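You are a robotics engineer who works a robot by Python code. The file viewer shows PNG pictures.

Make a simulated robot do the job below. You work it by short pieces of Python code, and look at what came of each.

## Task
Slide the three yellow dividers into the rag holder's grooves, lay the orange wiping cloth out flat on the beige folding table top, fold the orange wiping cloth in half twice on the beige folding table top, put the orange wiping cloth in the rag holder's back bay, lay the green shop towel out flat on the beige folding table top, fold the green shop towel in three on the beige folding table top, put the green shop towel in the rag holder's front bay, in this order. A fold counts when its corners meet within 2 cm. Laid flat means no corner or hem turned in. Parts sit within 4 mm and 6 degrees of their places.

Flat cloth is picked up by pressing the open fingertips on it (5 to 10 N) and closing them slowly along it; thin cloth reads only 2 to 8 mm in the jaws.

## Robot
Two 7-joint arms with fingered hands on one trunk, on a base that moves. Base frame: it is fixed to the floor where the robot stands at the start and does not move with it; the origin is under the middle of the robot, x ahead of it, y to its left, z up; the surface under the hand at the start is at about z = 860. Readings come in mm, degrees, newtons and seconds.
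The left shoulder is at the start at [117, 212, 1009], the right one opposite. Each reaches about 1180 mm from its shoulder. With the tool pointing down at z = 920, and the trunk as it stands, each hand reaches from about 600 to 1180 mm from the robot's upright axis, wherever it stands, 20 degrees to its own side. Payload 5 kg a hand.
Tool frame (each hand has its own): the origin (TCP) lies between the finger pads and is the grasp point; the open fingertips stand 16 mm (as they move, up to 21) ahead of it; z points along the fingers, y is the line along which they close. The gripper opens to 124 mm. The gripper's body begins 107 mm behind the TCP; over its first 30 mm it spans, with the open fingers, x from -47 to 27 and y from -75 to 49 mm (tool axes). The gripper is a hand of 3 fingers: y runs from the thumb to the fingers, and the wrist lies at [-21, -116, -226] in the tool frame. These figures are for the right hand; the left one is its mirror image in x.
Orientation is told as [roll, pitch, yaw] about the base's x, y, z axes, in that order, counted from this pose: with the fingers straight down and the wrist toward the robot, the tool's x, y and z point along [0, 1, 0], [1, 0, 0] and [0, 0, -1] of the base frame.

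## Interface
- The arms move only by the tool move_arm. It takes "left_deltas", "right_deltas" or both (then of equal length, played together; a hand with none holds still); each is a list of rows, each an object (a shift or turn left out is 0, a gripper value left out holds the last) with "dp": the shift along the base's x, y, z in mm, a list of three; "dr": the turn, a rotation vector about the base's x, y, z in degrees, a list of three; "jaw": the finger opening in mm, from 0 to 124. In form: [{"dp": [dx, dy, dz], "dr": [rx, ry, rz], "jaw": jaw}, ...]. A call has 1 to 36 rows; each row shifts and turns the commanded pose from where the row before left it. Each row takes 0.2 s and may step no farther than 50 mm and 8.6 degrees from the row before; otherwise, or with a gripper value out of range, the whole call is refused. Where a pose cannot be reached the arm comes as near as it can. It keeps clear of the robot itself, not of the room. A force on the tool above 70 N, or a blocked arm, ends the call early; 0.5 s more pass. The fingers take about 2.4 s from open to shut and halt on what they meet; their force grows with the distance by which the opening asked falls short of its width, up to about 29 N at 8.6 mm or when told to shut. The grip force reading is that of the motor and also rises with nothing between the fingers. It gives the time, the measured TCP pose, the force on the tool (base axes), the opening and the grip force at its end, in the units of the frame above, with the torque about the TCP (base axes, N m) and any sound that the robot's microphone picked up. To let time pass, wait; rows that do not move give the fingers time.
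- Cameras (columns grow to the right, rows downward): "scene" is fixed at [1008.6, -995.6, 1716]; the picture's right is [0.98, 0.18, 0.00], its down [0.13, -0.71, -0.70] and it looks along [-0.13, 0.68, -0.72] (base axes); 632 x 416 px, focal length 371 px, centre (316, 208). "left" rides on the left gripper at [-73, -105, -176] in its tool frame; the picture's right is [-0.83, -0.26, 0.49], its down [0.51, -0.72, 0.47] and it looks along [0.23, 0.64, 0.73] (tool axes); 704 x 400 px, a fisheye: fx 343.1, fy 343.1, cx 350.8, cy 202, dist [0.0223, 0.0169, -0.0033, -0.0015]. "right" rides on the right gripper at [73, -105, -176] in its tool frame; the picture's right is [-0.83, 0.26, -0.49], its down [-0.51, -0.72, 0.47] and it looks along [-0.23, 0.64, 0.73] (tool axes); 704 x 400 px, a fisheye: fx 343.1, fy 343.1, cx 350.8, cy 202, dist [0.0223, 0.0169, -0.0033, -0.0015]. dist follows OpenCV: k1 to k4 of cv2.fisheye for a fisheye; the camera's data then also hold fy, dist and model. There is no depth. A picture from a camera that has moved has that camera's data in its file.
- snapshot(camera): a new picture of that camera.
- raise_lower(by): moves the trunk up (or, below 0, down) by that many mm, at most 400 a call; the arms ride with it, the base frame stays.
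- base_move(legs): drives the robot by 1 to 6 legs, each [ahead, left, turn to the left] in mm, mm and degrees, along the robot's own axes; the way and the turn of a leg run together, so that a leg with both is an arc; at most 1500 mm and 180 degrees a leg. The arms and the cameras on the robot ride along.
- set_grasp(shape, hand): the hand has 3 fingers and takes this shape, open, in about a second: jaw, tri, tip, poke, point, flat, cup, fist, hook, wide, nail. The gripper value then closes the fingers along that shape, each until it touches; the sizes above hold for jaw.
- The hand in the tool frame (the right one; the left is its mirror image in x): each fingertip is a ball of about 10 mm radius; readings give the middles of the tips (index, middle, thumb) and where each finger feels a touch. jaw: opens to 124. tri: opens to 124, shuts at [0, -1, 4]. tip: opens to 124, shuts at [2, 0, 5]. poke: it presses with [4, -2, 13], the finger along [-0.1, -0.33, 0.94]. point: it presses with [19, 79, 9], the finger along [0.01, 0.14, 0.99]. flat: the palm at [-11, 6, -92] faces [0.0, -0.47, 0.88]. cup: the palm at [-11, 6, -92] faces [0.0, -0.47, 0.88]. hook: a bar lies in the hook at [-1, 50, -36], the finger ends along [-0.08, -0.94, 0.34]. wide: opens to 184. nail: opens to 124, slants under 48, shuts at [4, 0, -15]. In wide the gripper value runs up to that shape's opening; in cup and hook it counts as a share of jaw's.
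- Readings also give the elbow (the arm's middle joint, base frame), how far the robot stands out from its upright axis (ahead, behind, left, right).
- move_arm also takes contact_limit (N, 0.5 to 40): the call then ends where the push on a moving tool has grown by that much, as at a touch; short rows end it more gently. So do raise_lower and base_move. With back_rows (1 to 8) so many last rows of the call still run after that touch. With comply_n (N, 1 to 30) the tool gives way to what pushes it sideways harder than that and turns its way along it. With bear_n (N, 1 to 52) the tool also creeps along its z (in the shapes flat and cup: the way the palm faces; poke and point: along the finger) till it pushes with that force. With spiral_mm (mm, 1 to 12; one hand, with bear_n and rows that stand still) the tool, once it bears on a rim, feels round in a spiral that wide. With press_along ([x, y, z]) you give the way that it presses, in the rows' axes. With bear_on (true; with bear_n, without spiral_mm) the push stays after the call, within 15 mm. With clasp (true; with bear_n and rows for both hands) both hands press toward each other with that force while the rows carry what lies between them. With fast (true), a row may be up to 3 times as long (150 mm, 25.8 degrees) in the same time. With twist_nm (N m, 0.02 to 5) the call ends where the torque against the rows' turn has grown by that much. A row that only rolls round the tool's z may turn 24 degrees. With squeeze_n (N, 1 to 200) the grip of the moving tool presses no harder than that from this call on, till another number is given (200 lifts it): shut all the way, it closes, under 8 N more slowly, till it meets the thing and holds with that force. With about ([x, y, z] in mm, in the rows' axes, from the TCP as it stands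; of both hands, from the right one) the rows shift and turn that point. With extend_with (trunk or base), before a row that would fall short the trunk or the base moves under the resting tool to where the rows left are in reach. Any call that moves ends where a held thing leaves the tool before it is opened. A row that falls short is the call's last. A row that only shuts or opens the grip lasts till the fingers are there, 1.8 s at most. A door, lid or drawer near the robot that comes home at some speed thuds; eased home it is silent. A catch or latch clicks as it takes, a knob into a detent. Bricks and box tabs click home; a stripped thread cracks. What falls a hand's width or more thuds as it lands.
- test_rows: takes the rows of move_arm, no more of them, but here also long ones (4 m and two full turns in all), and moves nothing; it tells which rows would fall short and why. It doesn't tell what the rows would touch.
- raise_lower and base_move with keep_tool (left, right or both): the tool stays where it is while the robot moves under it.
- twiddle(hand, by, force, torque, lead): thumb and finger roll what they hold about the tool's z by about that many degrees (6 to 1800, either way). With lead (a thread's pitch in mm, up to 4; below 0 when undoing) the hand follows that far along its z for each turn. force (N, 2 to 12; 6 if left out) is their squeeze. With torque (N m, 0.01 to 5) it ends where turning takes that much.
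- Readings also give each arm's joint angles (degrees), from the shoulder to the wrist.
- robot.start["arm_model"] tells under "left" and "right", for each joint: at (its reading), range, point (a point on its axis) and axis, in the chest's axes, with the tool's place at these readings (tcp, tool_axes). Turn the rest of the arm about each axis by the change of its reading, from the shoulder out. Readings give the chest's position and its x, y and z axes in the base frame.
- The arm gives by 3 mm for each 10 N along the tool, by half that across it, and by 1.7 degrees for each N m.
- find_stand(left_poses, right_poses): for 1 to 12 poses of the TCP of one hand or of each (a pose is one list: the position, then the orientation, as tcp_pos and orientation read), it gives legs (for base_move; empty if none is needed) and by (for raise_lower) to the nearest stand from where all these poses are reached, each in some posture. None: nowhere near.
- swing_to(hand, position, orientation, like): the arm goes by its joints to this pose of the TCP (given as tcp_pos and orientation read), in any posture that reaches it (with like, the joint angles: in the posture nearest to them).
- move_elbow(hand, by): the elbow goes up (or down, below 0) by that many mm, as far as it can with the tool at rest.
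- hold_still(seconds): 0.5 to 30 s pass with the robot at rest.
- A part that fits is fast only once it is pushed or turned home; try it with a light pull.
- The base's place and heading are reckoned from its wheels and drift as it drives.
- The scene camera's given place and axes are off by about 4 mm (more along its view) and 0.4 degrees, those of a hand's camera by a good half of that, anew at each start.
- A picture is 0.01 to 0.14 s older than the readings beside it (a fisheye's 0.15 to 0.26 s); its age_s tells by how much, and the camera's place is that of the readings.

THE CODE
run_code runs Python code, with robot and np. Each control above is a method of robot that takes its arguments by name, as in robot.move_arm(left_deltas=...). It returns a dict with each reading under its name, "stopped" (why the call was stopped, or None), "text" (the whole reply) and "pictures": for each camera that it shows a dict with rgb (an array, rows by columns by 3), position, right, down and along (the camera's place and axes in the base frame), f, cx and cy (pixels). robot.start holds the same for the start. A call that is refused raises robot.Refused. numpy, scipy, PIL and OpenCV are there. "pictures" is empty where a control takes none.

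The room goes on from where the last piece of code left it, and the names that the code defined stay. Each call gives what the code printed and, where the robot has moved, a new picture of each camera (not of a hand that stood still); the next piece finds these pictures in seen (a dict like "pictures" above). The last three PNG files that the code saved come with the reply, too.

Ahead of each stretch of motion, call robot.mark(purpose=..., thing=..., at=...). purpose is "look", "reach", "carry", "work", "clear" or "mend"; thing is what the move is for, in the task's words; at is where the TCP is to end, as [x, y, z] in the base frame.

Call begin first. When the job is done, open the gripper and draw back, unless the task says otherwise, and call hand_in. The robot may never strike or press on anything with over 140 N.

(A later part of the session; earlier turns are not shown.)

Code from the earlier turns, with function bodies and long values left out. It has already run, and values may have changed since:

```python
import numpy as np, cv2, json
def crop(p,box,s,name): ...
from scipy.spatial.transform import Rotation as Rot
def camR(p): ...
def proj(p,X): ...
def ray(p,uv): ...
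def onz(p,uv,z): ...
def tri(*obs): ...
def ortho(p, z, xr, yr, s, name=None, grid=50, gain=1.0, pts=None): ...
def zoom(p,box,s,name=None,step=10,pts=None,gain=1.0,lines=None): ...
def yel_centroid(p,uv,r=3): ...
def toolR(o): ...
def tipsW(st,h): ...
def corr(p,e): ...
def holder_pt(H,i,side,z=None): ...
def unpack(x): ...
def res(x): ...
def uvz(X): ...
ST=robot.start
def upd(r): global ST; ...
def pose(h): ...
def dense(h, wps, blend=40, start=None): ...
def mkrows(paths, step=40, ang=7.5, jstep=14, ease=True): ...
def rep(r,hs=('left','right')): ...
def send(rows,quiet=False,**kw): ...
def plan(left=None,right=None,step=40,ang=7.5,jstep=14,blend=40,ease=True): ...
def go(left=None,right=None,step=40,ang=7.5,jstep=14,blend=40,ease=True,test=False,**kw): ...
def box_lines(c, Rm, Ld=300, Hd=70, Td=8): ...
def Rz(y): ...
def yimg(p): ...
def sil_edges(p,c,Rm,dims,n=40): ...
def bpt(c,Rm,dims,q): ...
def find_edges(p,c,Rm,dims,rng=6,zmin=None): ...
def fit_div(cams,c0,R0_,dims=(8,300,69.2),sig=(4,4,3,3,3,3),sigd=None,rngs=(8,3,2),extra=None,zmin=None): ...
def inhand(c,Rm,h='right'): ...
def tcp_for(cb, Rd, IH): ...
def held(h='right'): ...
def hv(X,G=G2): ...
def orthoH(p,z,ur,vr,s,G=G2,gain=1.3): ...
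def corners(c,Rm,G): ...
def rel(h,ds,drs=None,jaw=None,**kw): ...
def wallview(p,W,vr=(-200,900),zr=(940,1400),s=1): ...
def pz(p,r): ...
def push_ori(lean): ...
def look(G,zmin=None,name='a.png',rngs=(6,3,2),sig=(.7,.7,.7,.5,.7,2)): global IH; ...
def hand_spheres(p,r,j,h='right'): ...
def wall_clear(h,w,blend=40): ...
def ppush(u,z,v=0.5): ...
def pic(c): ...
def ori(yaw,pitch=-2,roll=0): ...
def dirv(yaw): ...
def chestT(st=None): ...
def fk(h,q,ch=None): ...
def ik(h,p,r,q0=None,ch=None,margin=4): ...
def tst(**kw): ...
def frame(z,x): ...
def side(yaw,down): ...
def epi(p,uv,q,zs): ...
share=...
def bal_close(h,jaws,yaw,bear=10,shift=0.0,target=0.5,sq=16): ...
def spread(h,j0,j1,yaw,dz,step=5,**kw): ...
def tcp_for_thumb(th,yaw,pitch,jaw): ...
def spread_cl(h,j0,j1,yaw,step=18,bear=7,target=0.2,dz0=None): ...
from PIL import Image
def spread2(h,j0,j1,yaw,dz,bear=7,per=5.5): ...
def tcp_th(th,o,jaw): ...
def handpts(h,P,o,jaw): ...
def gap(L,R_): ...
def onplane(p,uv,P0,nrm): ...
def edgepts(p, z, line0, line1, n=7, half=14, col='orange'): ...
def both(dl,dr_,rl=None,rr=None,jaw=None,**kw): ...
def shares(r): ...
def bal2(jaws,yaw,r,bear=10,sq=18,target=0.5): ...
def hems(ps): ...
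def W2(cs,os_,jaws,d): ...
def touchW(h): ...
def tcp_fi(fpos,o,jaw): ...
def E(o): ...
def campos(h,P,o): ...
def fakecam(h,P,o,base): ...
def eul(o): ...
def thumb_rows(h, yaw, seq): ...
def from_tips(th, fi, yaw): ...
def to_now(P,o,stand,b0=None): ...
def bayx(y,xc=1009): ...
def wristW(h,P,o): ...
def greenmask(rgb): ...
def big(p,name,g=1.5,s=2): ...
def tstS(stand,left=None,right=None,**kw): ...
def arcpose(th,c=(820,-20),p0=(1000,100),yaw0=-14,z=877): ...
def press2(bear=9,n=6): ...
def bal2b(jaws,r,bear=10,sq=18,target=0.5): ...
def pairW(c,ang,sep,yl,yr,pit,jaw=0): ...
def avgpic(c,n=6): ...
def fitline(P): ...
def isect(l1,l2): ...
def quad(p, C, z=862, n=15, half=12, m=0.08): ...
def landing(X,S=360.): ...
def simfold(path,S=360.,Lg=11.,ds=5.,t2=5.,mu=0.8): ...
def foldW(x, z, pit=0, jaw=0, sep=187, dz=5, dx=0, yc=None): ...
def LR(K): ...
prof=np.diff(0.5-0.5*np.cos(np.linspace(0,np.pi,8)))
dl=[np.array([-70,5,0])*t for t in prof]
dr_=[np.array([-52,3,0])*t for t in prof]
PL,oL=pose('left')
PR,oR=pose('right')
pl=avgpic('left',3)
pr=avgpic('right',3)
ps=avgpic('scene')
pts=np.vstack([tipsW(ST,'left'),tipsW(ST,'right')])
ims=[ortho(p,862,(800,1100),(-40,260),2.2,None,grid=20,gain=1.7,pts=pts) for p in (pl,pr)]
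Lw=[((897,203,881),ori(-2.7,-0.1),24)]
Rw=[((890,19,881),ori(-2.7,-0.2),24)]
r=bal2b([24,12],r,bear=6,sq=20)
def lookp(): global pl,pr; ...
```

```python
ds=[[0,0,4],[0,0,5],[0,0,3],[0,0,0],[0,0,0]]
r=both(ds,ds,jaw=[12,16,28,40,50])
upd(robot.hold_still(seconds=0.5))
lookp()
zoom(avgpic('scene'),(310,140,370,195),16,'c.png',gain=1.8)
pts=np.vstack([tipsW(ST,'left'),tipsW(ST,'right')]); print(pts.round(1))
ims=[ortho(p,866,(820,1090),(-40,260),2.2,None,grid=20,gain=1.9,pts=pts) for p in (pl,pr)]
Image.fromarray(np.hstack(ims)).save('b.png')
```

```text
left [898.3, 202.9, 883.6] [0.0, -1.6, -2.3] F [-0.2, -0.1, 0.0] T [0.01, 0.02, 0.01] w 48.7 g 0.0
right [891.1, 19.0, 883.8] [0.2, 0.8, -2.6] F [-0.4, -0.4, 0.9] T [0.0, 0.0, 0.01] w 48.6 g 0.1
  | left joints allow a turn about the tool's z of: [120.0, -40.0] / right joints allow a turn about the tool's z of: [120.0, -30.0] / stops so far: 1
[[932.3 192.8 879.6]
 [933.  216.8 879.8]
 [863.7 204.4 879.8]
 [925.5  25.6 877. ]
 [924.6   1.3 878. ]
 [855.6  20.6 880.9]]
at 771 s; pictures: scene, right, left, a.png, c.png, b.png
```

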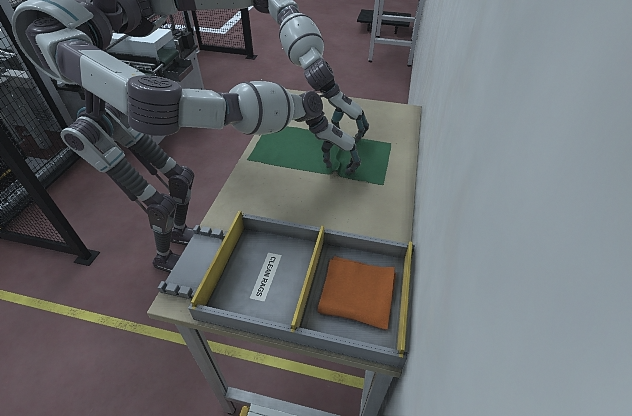

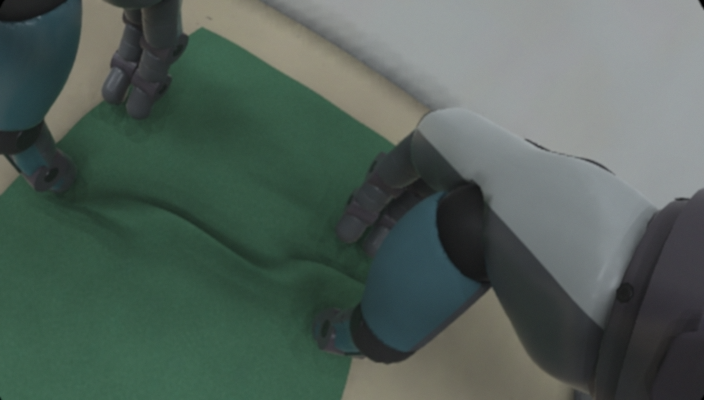

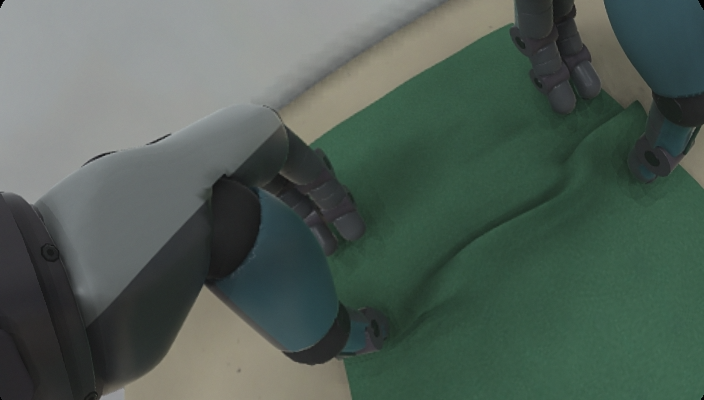

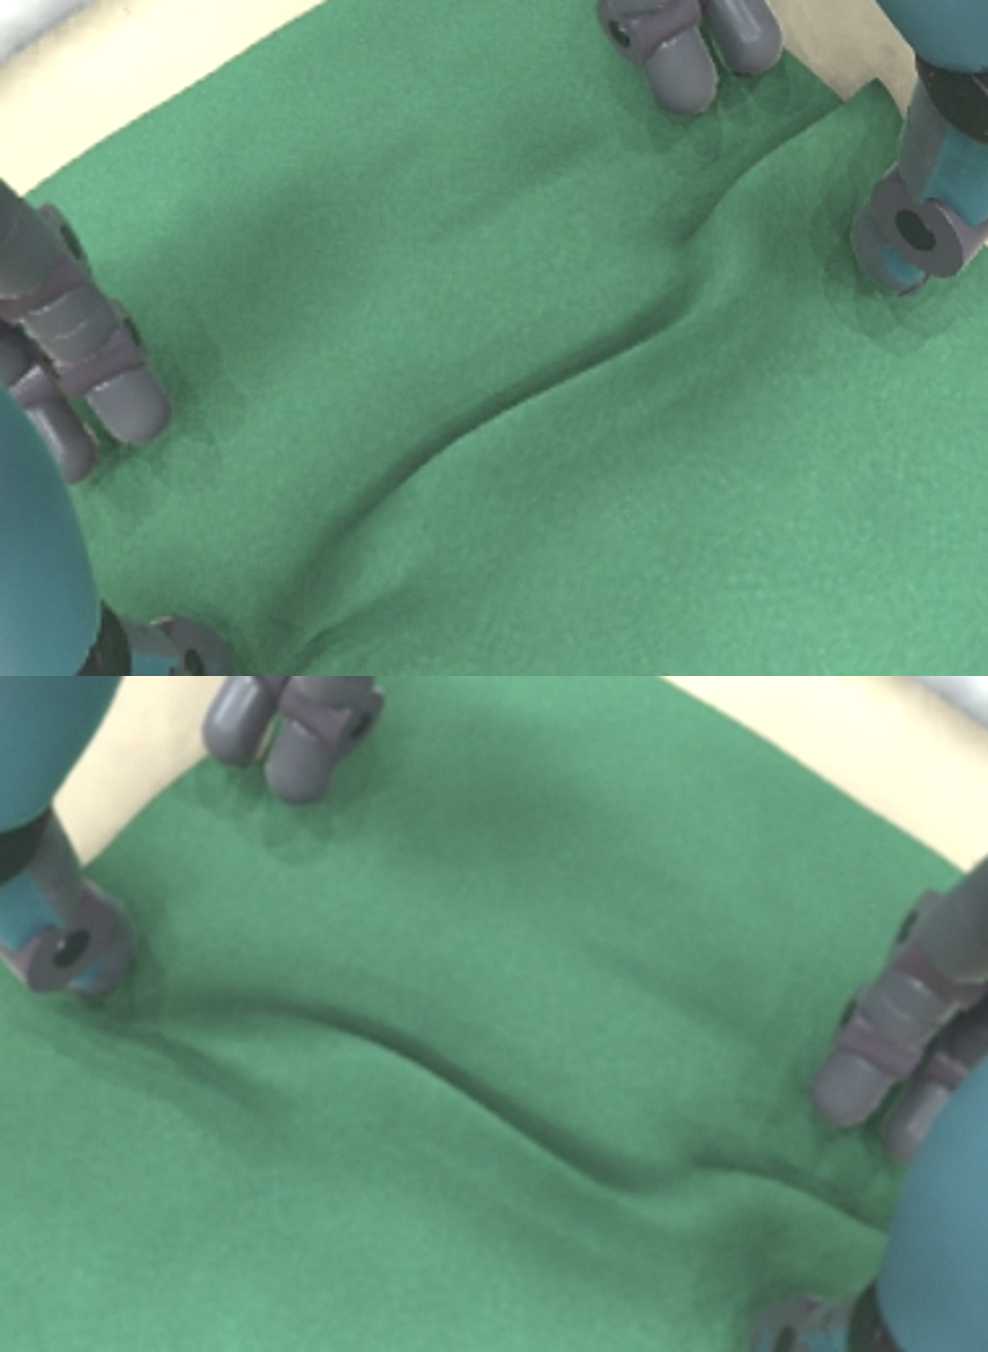

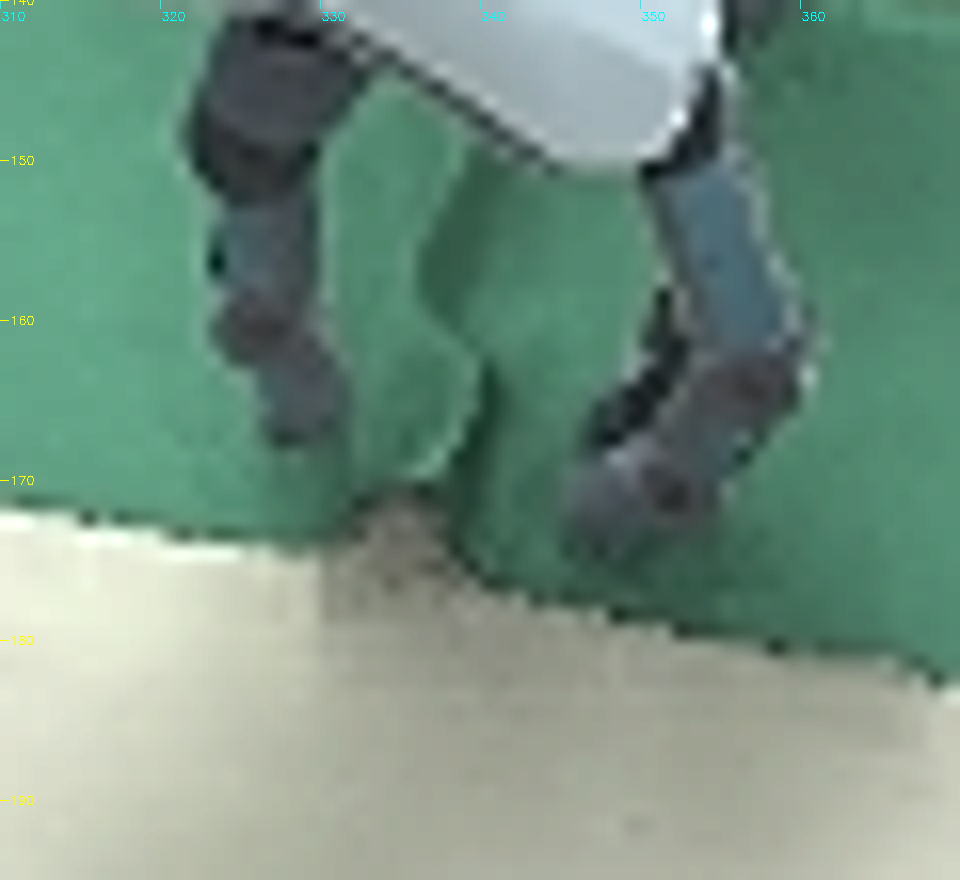

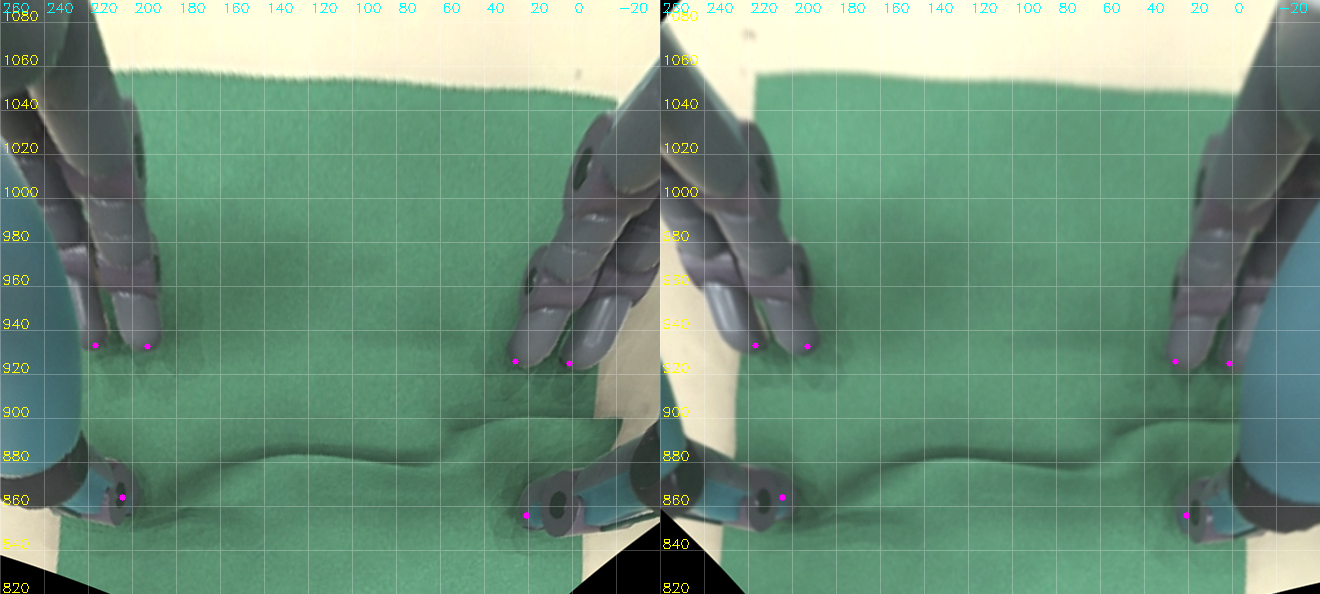

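```python
for p in (pl,pr): print(p['cam'],'far',edgepts(p,862,(1050,-8),(1061,205),n=6,half=12,col='green').round(1).tolist())
ps=avgpic('scene'); print('near (scene)',edgepts(ps,862,(566,235),(558,20),n=6,half=14,col='green').round(1).tolist())
robot.mark(purpose='reach',thing='green shop towel',at=[887,204,876])
go(left=[((890,204,890),ori(-2.5,-0.9),34),((886.5,204,881),ori(-2.5,-0.9),28)],quiet=True)
def press1(h,bear,n=6):
    for k in range(n):
        r=rel(h,[[0,0,0]]*2,bear_n=bear,quiet=True)
        if (r.get(h+'_mean force') or r[h+'_force'])[2]>0.7*bear: break
    return r
def balance(h,r,bear,n=3):
    for k in range(n):
        s,sp,F=share(r,h); T=tipsW(ST,h); print(h,'share %.2f F %.1f'%(s,F),'pitch',r[h+'_orientation'][1],'mid',((T[2]+T[:2].mean(0))/2).round(1),'sp %.0f'%sp,T[:,2].round(1))
        if 0.3<s<0.7 or k==n-1: break
        dp=float(np.clip((0.5-np.clip(s,0,1))*1.5,-0.8,0.8)); nn=Rot.from_euler('z',ST[h+'_orientation'][2],degrees=True).apply([0,1,0])
        r=rel(h,[[0,0,0]]*3,drs=[nn*dp,[0,0,0],[0,0,0]],bear_n=bear,quiet=True)
    return r
r=press1('left',7); r=balance('left',r,7)
r=rel('left',[[0,0,0]]*6,jaw=[25,22,19,16,14,14],bear_n=7,squeeze_n=20,quiet=True); r=balance('left',r,7,1); print(r['left_width'])
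upd(robot.hold_still(seconds=0.5))
lookp()
zoom(pr,(20,80,160,200),7,'b.png',step=0,gain=2.0)
```

```text
left far [[1052.0, -8.1], [1054.4, 34.5], [1057.9, 77.0], [1059.3, 119.7], [1061.5, 162.3], [1063.7, 204.9]]
right far [[1053.4, 34.5], [1056.4, 77.1], [1057.8, 119.7], [1060.3, 162.3], [1061.2, 205.0]]
near (scene) [[569.5, 148.7], [566.2, 105.8], [566.3, 62.7], [562.2, 19.8]]
left share -0.12 F 7.4 pitch -0.6 mid [887.4 205.  873.9] sp 49 [874.1 874.1 873.7]
left share -0.15 F 7.0 pitch 0.1 mid [887.2 205.6 873.8] sp 50 [873.7 873.6 873.8]
left share -0.10 F 6.6 pitch 0.7 mid [886.5 205.  872.8] sp 49 [872.4 872.5 873.2]
left share -0.12 F 6.4 pitch 0.8 mid [890.2 204.8 872. ] sp 23 [870.6 871.4 872.9]
11.6
at 779 s; pictures: scene, left, a.png, b.png
```

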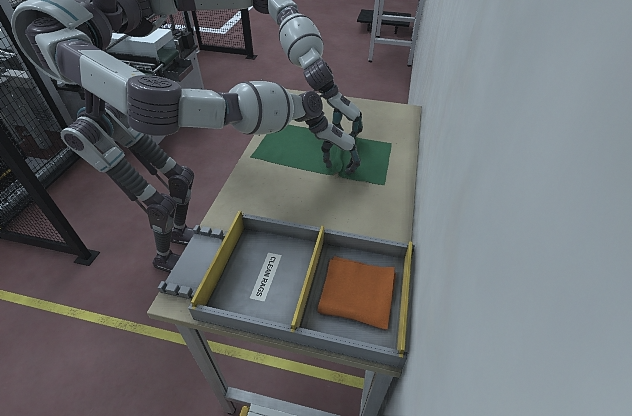

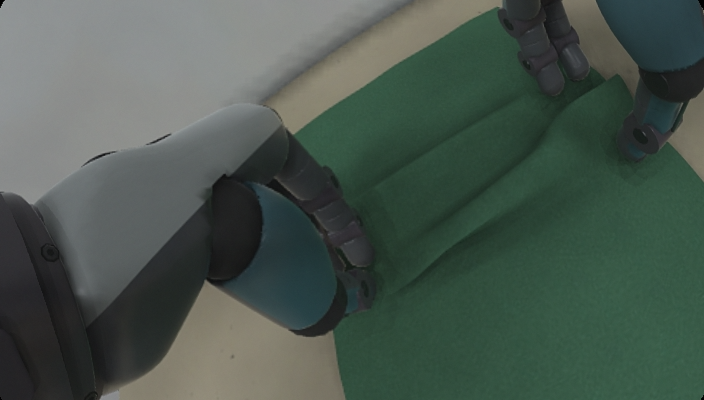

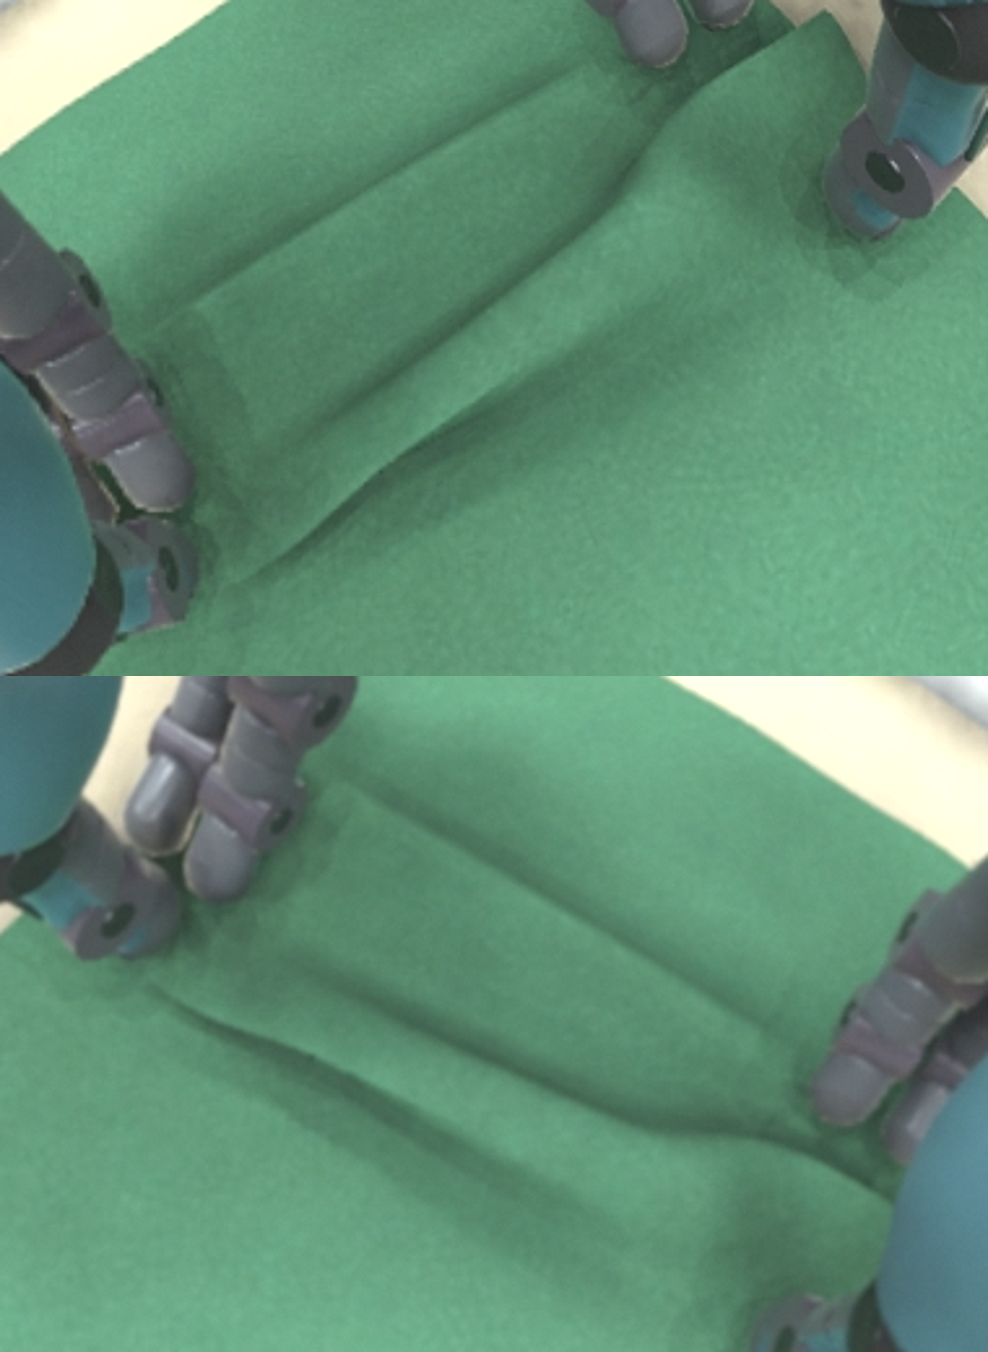

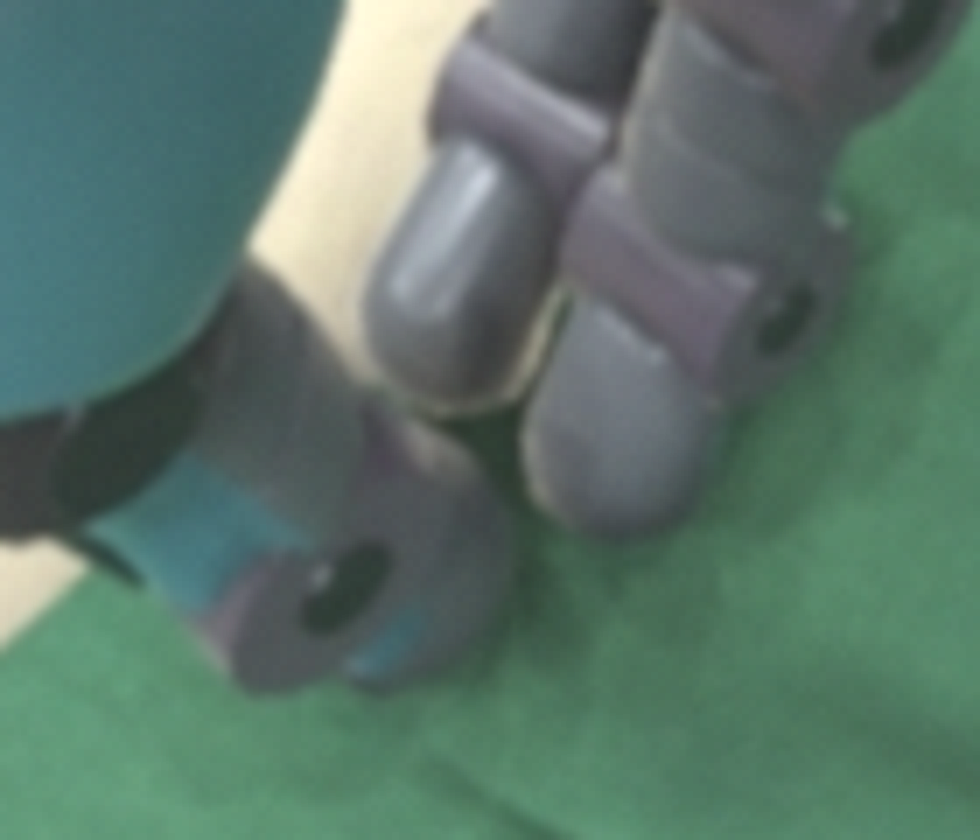

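```python
r=rel('left',[[0,0,5],[0,0,8],[0,0,8],[0,0,4],[0,0,0]],jaw=[14,16,28,40,50])
upd(robot.hold_still(seconds=0.5))
lookp()
zoom(pr,(20,60,260,260),5,'c.png',step=0,gain=2.0)
pts=np.vstack([tipsW(ST,'left'),tipsW(ST,'right')]); print(pts.round(1))
ims=[ortho(p,866,(800,1090),(-40,260),2.2,None,grid=20,gain=1.9,pts=pts) for p in (pl,pr)]
Image.fromarray(np.hstack(ims)).save('b.png')
for p in (pl,pr): print(p['cam'],'far',edgepts(p,862,(1050,-8),(1052,205),n=6,half=14,col='green').round(1).tolist())
ps=avgpic('scene'); print('near (scene)',edgepts(ps,862,(585,230),(562,20),n=6,half=18,col='green').round(1).tolist())
```

```text
left [886.5, 203.2, 896.2] [0.1, 0.8, -2.8] F [0.2, -0.7, -0.2] T [-0.01, -0.04, -0.01] w 47.7 g 0.0
  | left joints allow a turn about the tool's z of: [120.0, -50.0] / stops so far: 1
[[919.4 191.9 890.6]
 [922.1 216.5 891.4]
 [851.2 205.  892.6]
 [925.7  25.3 877. ]
 [924.6   1.  878. ]
 [855.7  20.5 880.9]]
left far [[1056.0, -8.1], [1057.9, 34.5], [1060.0, 77.1], [1060.9, 119.7], [1063.1, 162.3]]
right far [[1056.1, 34.5], [1058.5, 77.1], [1059.2, 119.7], [1061.6, 162.3], [1061.7, 204.9]]
near (scene) [[583.5, 145.2], [579.2, 103.1], [574.3, 61.2]]
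at 781 s; pictures: scene, left, a.png, c.png, b.png
```

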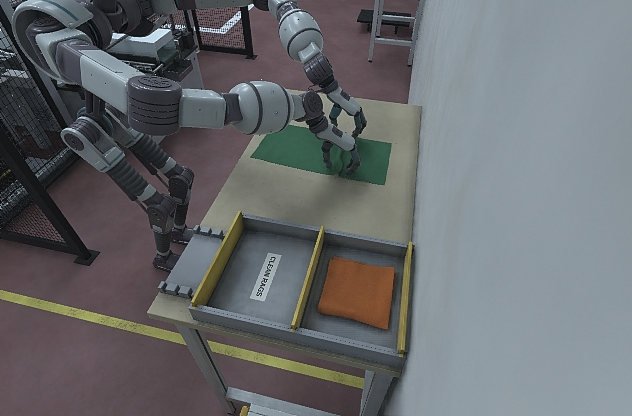

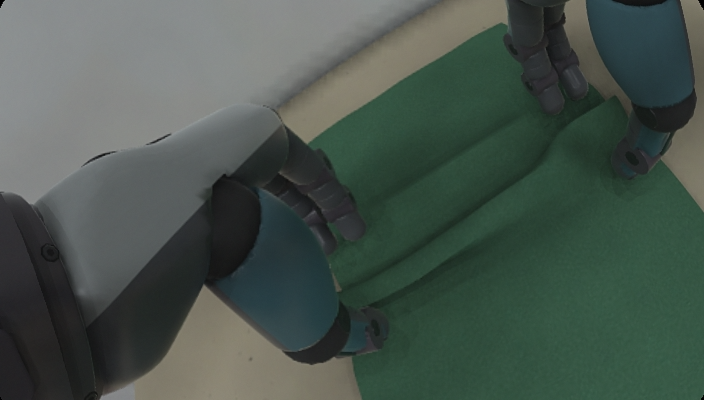

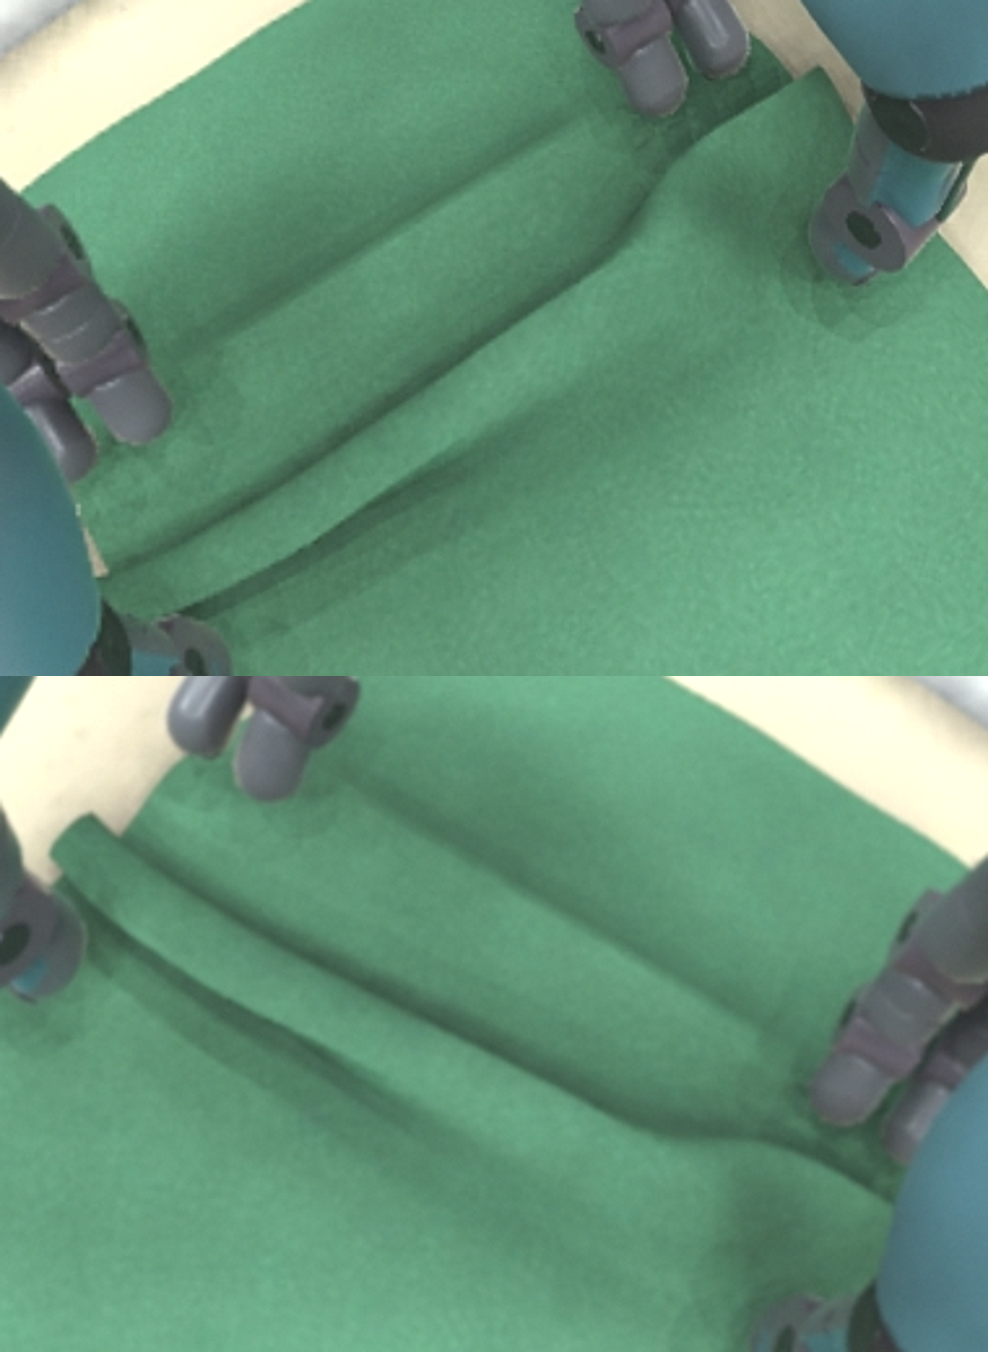

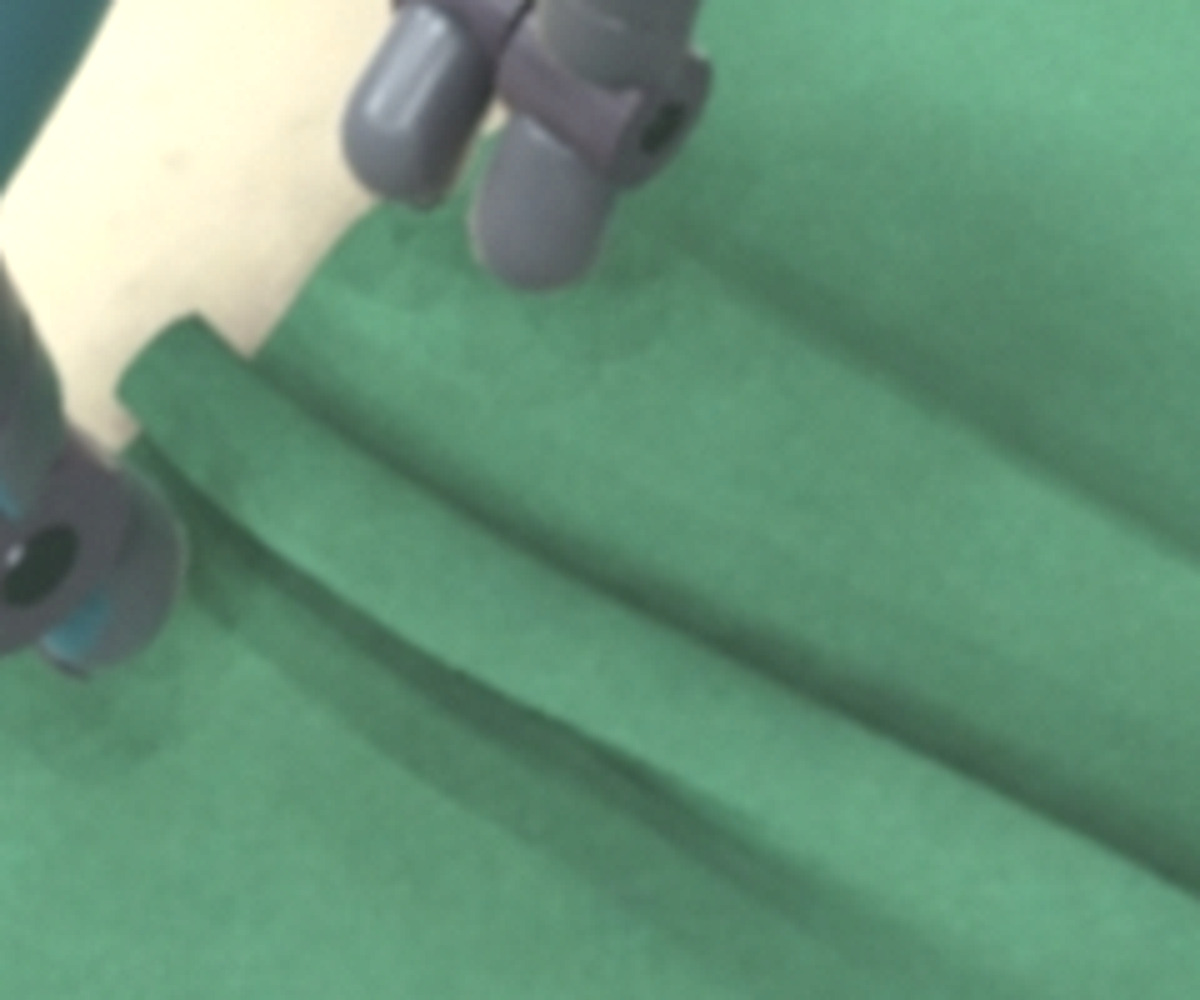

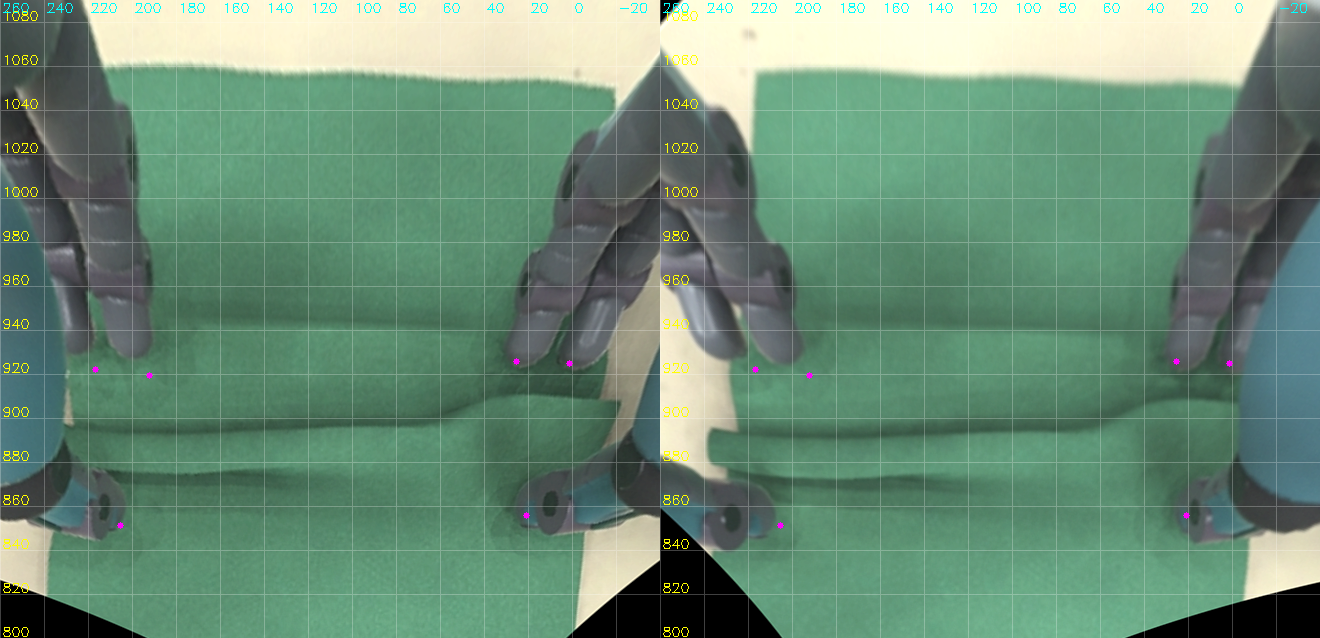

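```python
robot.mark(purpose='mend',thing='green shop towel',at=[872,204,876])
go(left=[((886.5,204,881),ori(-2.5,-0.4),48)],quiet=True)
r=press1('left',4); r=balance('left',r,4,1)
r=rel('left',[[-2,0,0]]*7+[[0,0,0]],jaw=[52,56,60,64,68,72,76,76],bear_n=4,quiet=True); r=balance('left',r,4,1); print(tipsW(ST,'left').round(1))
r=rel('left',[[0,0,6],[3,0,8],[6,0,4],[6,0,0]],jaw=[76,70,60,50])
upd(robot.hold_still(seconds=0.5))
lookp()
zoom(pr,(20,60,260,260),5,'c.png',step=0,gain=2.0)
pts=np.vstack([tipsW(ST,'left'),tipsW(ST,'right')]); print(pts.round(1))
ims=[ortho(p,866,(780,1090),(-40,260),2.2,None,grid=20,gain=1.9,pts=pts) for p in (pl,pr)]
Image.fromarray(np.hstack(ims)).save('b.png')
for p in (pl,pr): print(p['cam'],'far',edgepts(p,862,(1054,-8),(1060,205),n=6,half=14,col='green').round(1).tolist())
ps=avgpic('scene'); print('near (scene)',edgepts(ps,862,(578,190),(566,20),n=6,half=18,col='green').round(1).tolist())
```

```text
left share 0.50 F 4.4 pitch -0.5 mid [886.9 205.8 872.7] sp 69 [872.1 872.6 873. ]
left share 0.32 F 4.6 pitch -0.5 mid [872.  207.  870.9] sp 97 [869.9 870.6 871.5]
[[918.4 194.8 869.9]
 [922.2 220.  870.6]
 [823.7 206.6 871.5]]
left [888.7, 206.0, 894.4] [-0.2, -0.4, -2.2] F [-0.2, 0.6, -0.5] T [0.03, -0.02, -0.01] w 49.1 g 0.1
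  | left joints allow a turn about the tool's z of: [120.0, -50.0] / stops so far: 1
[[922.8 196.8 889.4]
 [924.  220.7 889.6]
 [853.2 208.  889.7]
 [925.7  25.3 877. ]
 [924.6   1.  878. ]
 [855.7  20.5 880.9]]
left far [[1054.7, -8.0], [1056.9, 34.6], [1058.6, 77.1], [1059.1, 119.8], [1060.5, 162.4], [1061.2, 205.0]]
right far [[1055.9, 34.6], [1057.9, 77.2], [1057.8, 119.8], [1059.5, 162.4], [1059.0, 205.0]]
near (scene) [[585.1, 155.3], [580.7, 121.5], [577.3, 87.5], [572.6, 53.7]]
at 788 s; pictures: scene, left, a.png, c.png, b.png
```

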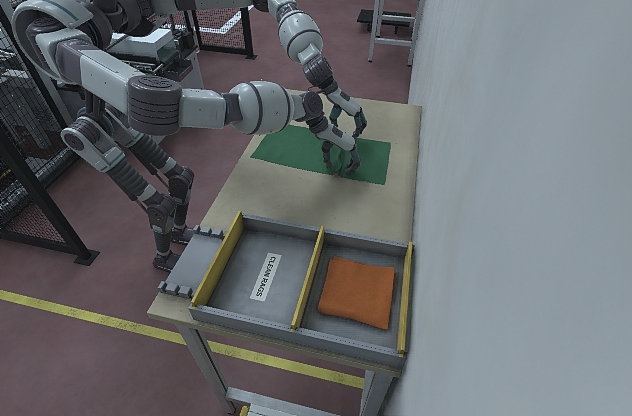

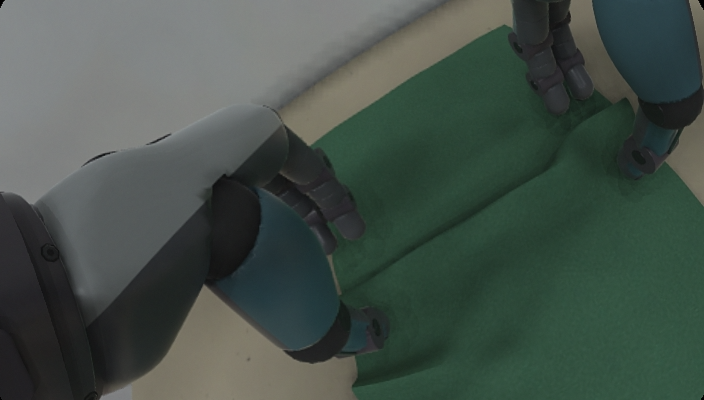

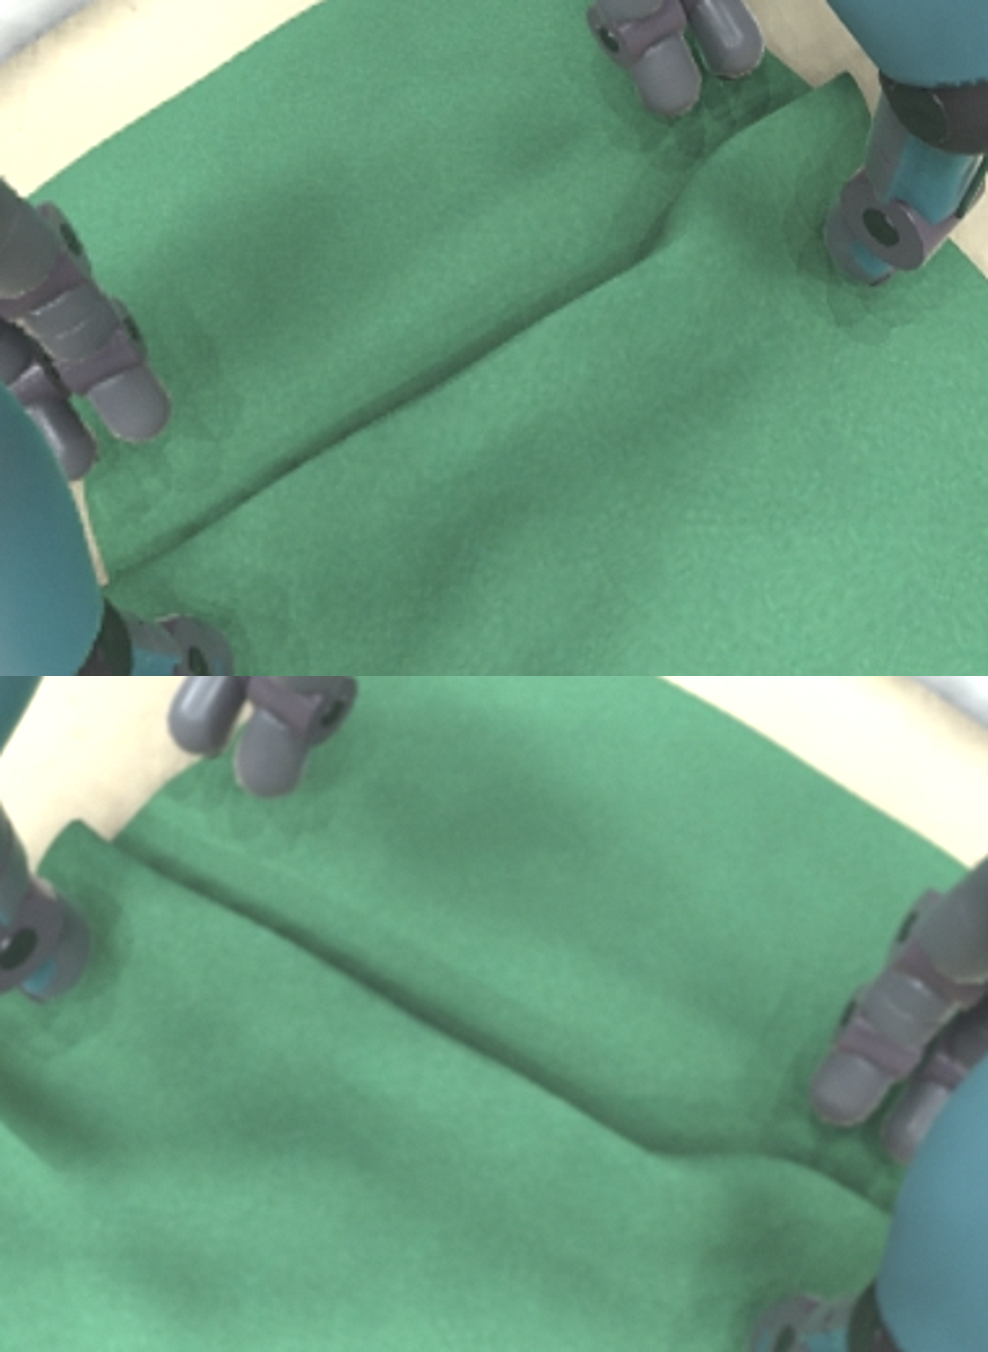

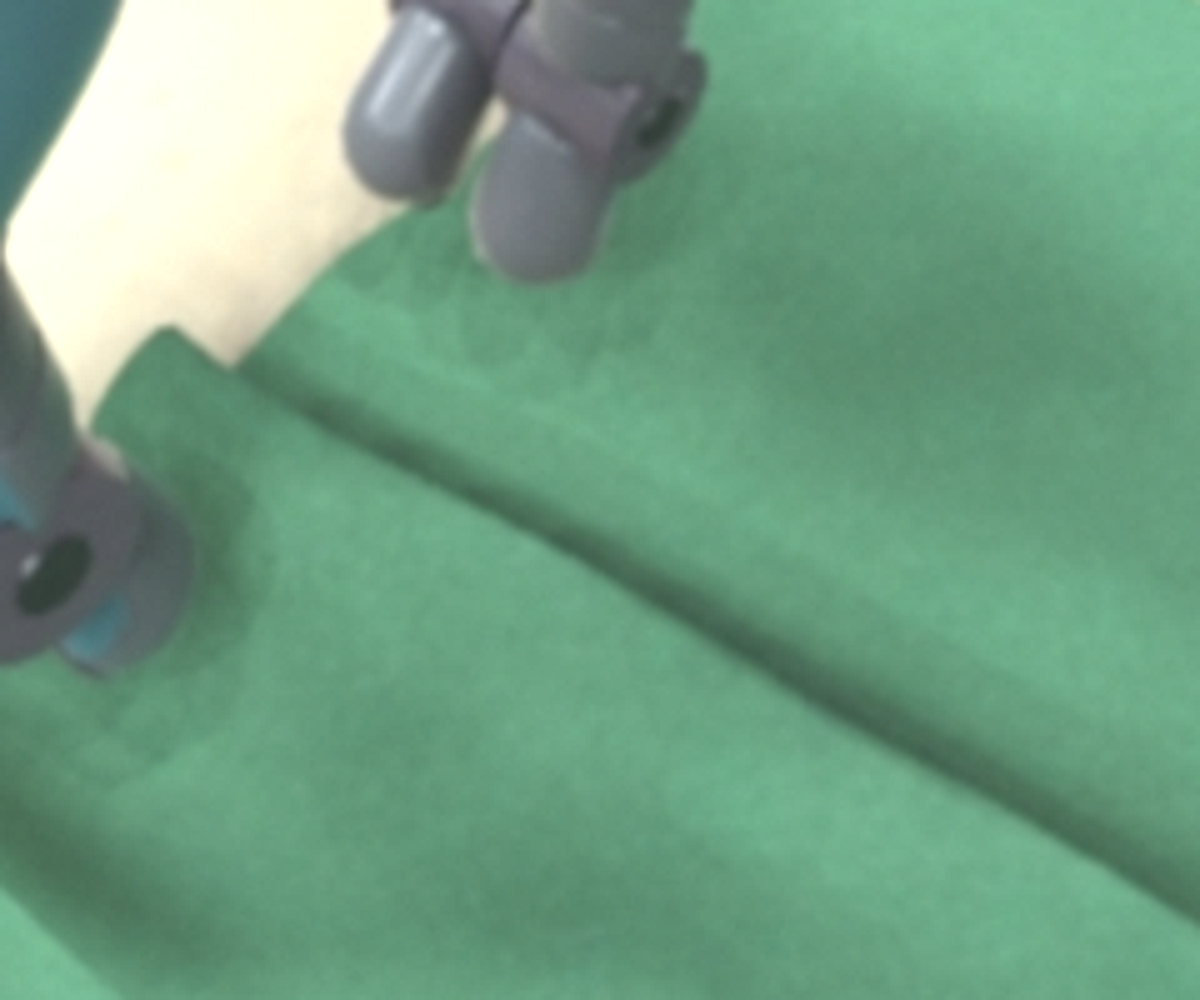

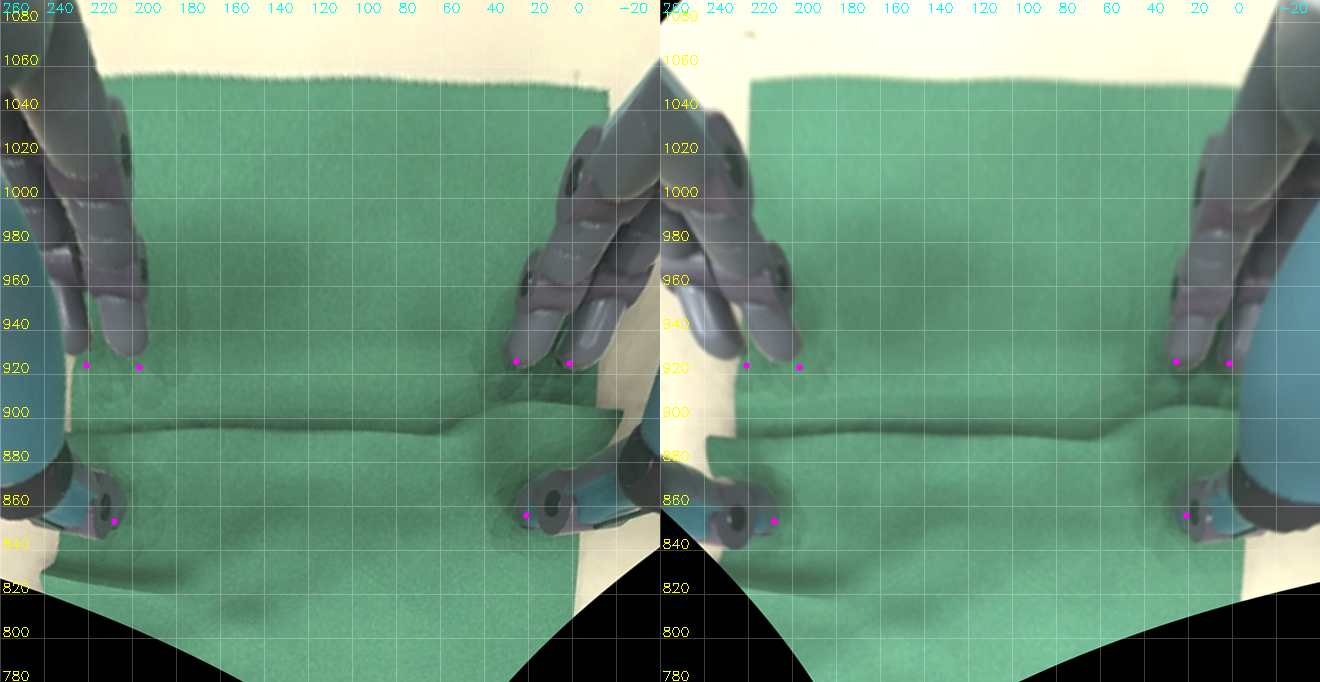

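```python
robot.mark(purpose='reach',thing='green shop towel',at=[893,19,876])
go(right=[((893,19,883),ori(-2.6,0.2),32),((893,19,880),ori(-2.6,0.2),32)],quiet=True)
r=press1('right',7); r=balance('right',r,7,2)
r=rel('right',[[0,0,0]]*6,jaw=[28,24,21,18,16,16],bear_n=7,squeeze_n=20,quiet=True); r=balance('right',r,7,1); print(r['right_width'])
upd(robot.hold_still(seconds=0.5))
lookp()
zoom(pl,(520,50,700,200),6,'b.png',step=0,gain=2.0)
zoom(avgpic('scene'),(310,140,370,195),16,'c.png',gain=1.8)
```

```text
right share 0.79 F 5.6 pitch -0.1 mid [893.7  18.8 871.6] sp 52 [870.8 871.7 871.9]
right share 0.88 F 5.7 pitch -0.4 mid [893.8  18.1 872.4] sp 53 [871.4 872.8 872.7]
right share 0.57 F 7.3 pitch -0.3 mid [895.3  18.3 871.3] sp 26 [870.1 870.4 872.3]
13.1
at 796 s; pictures: scene, right, a.png, b.png, c.png
```

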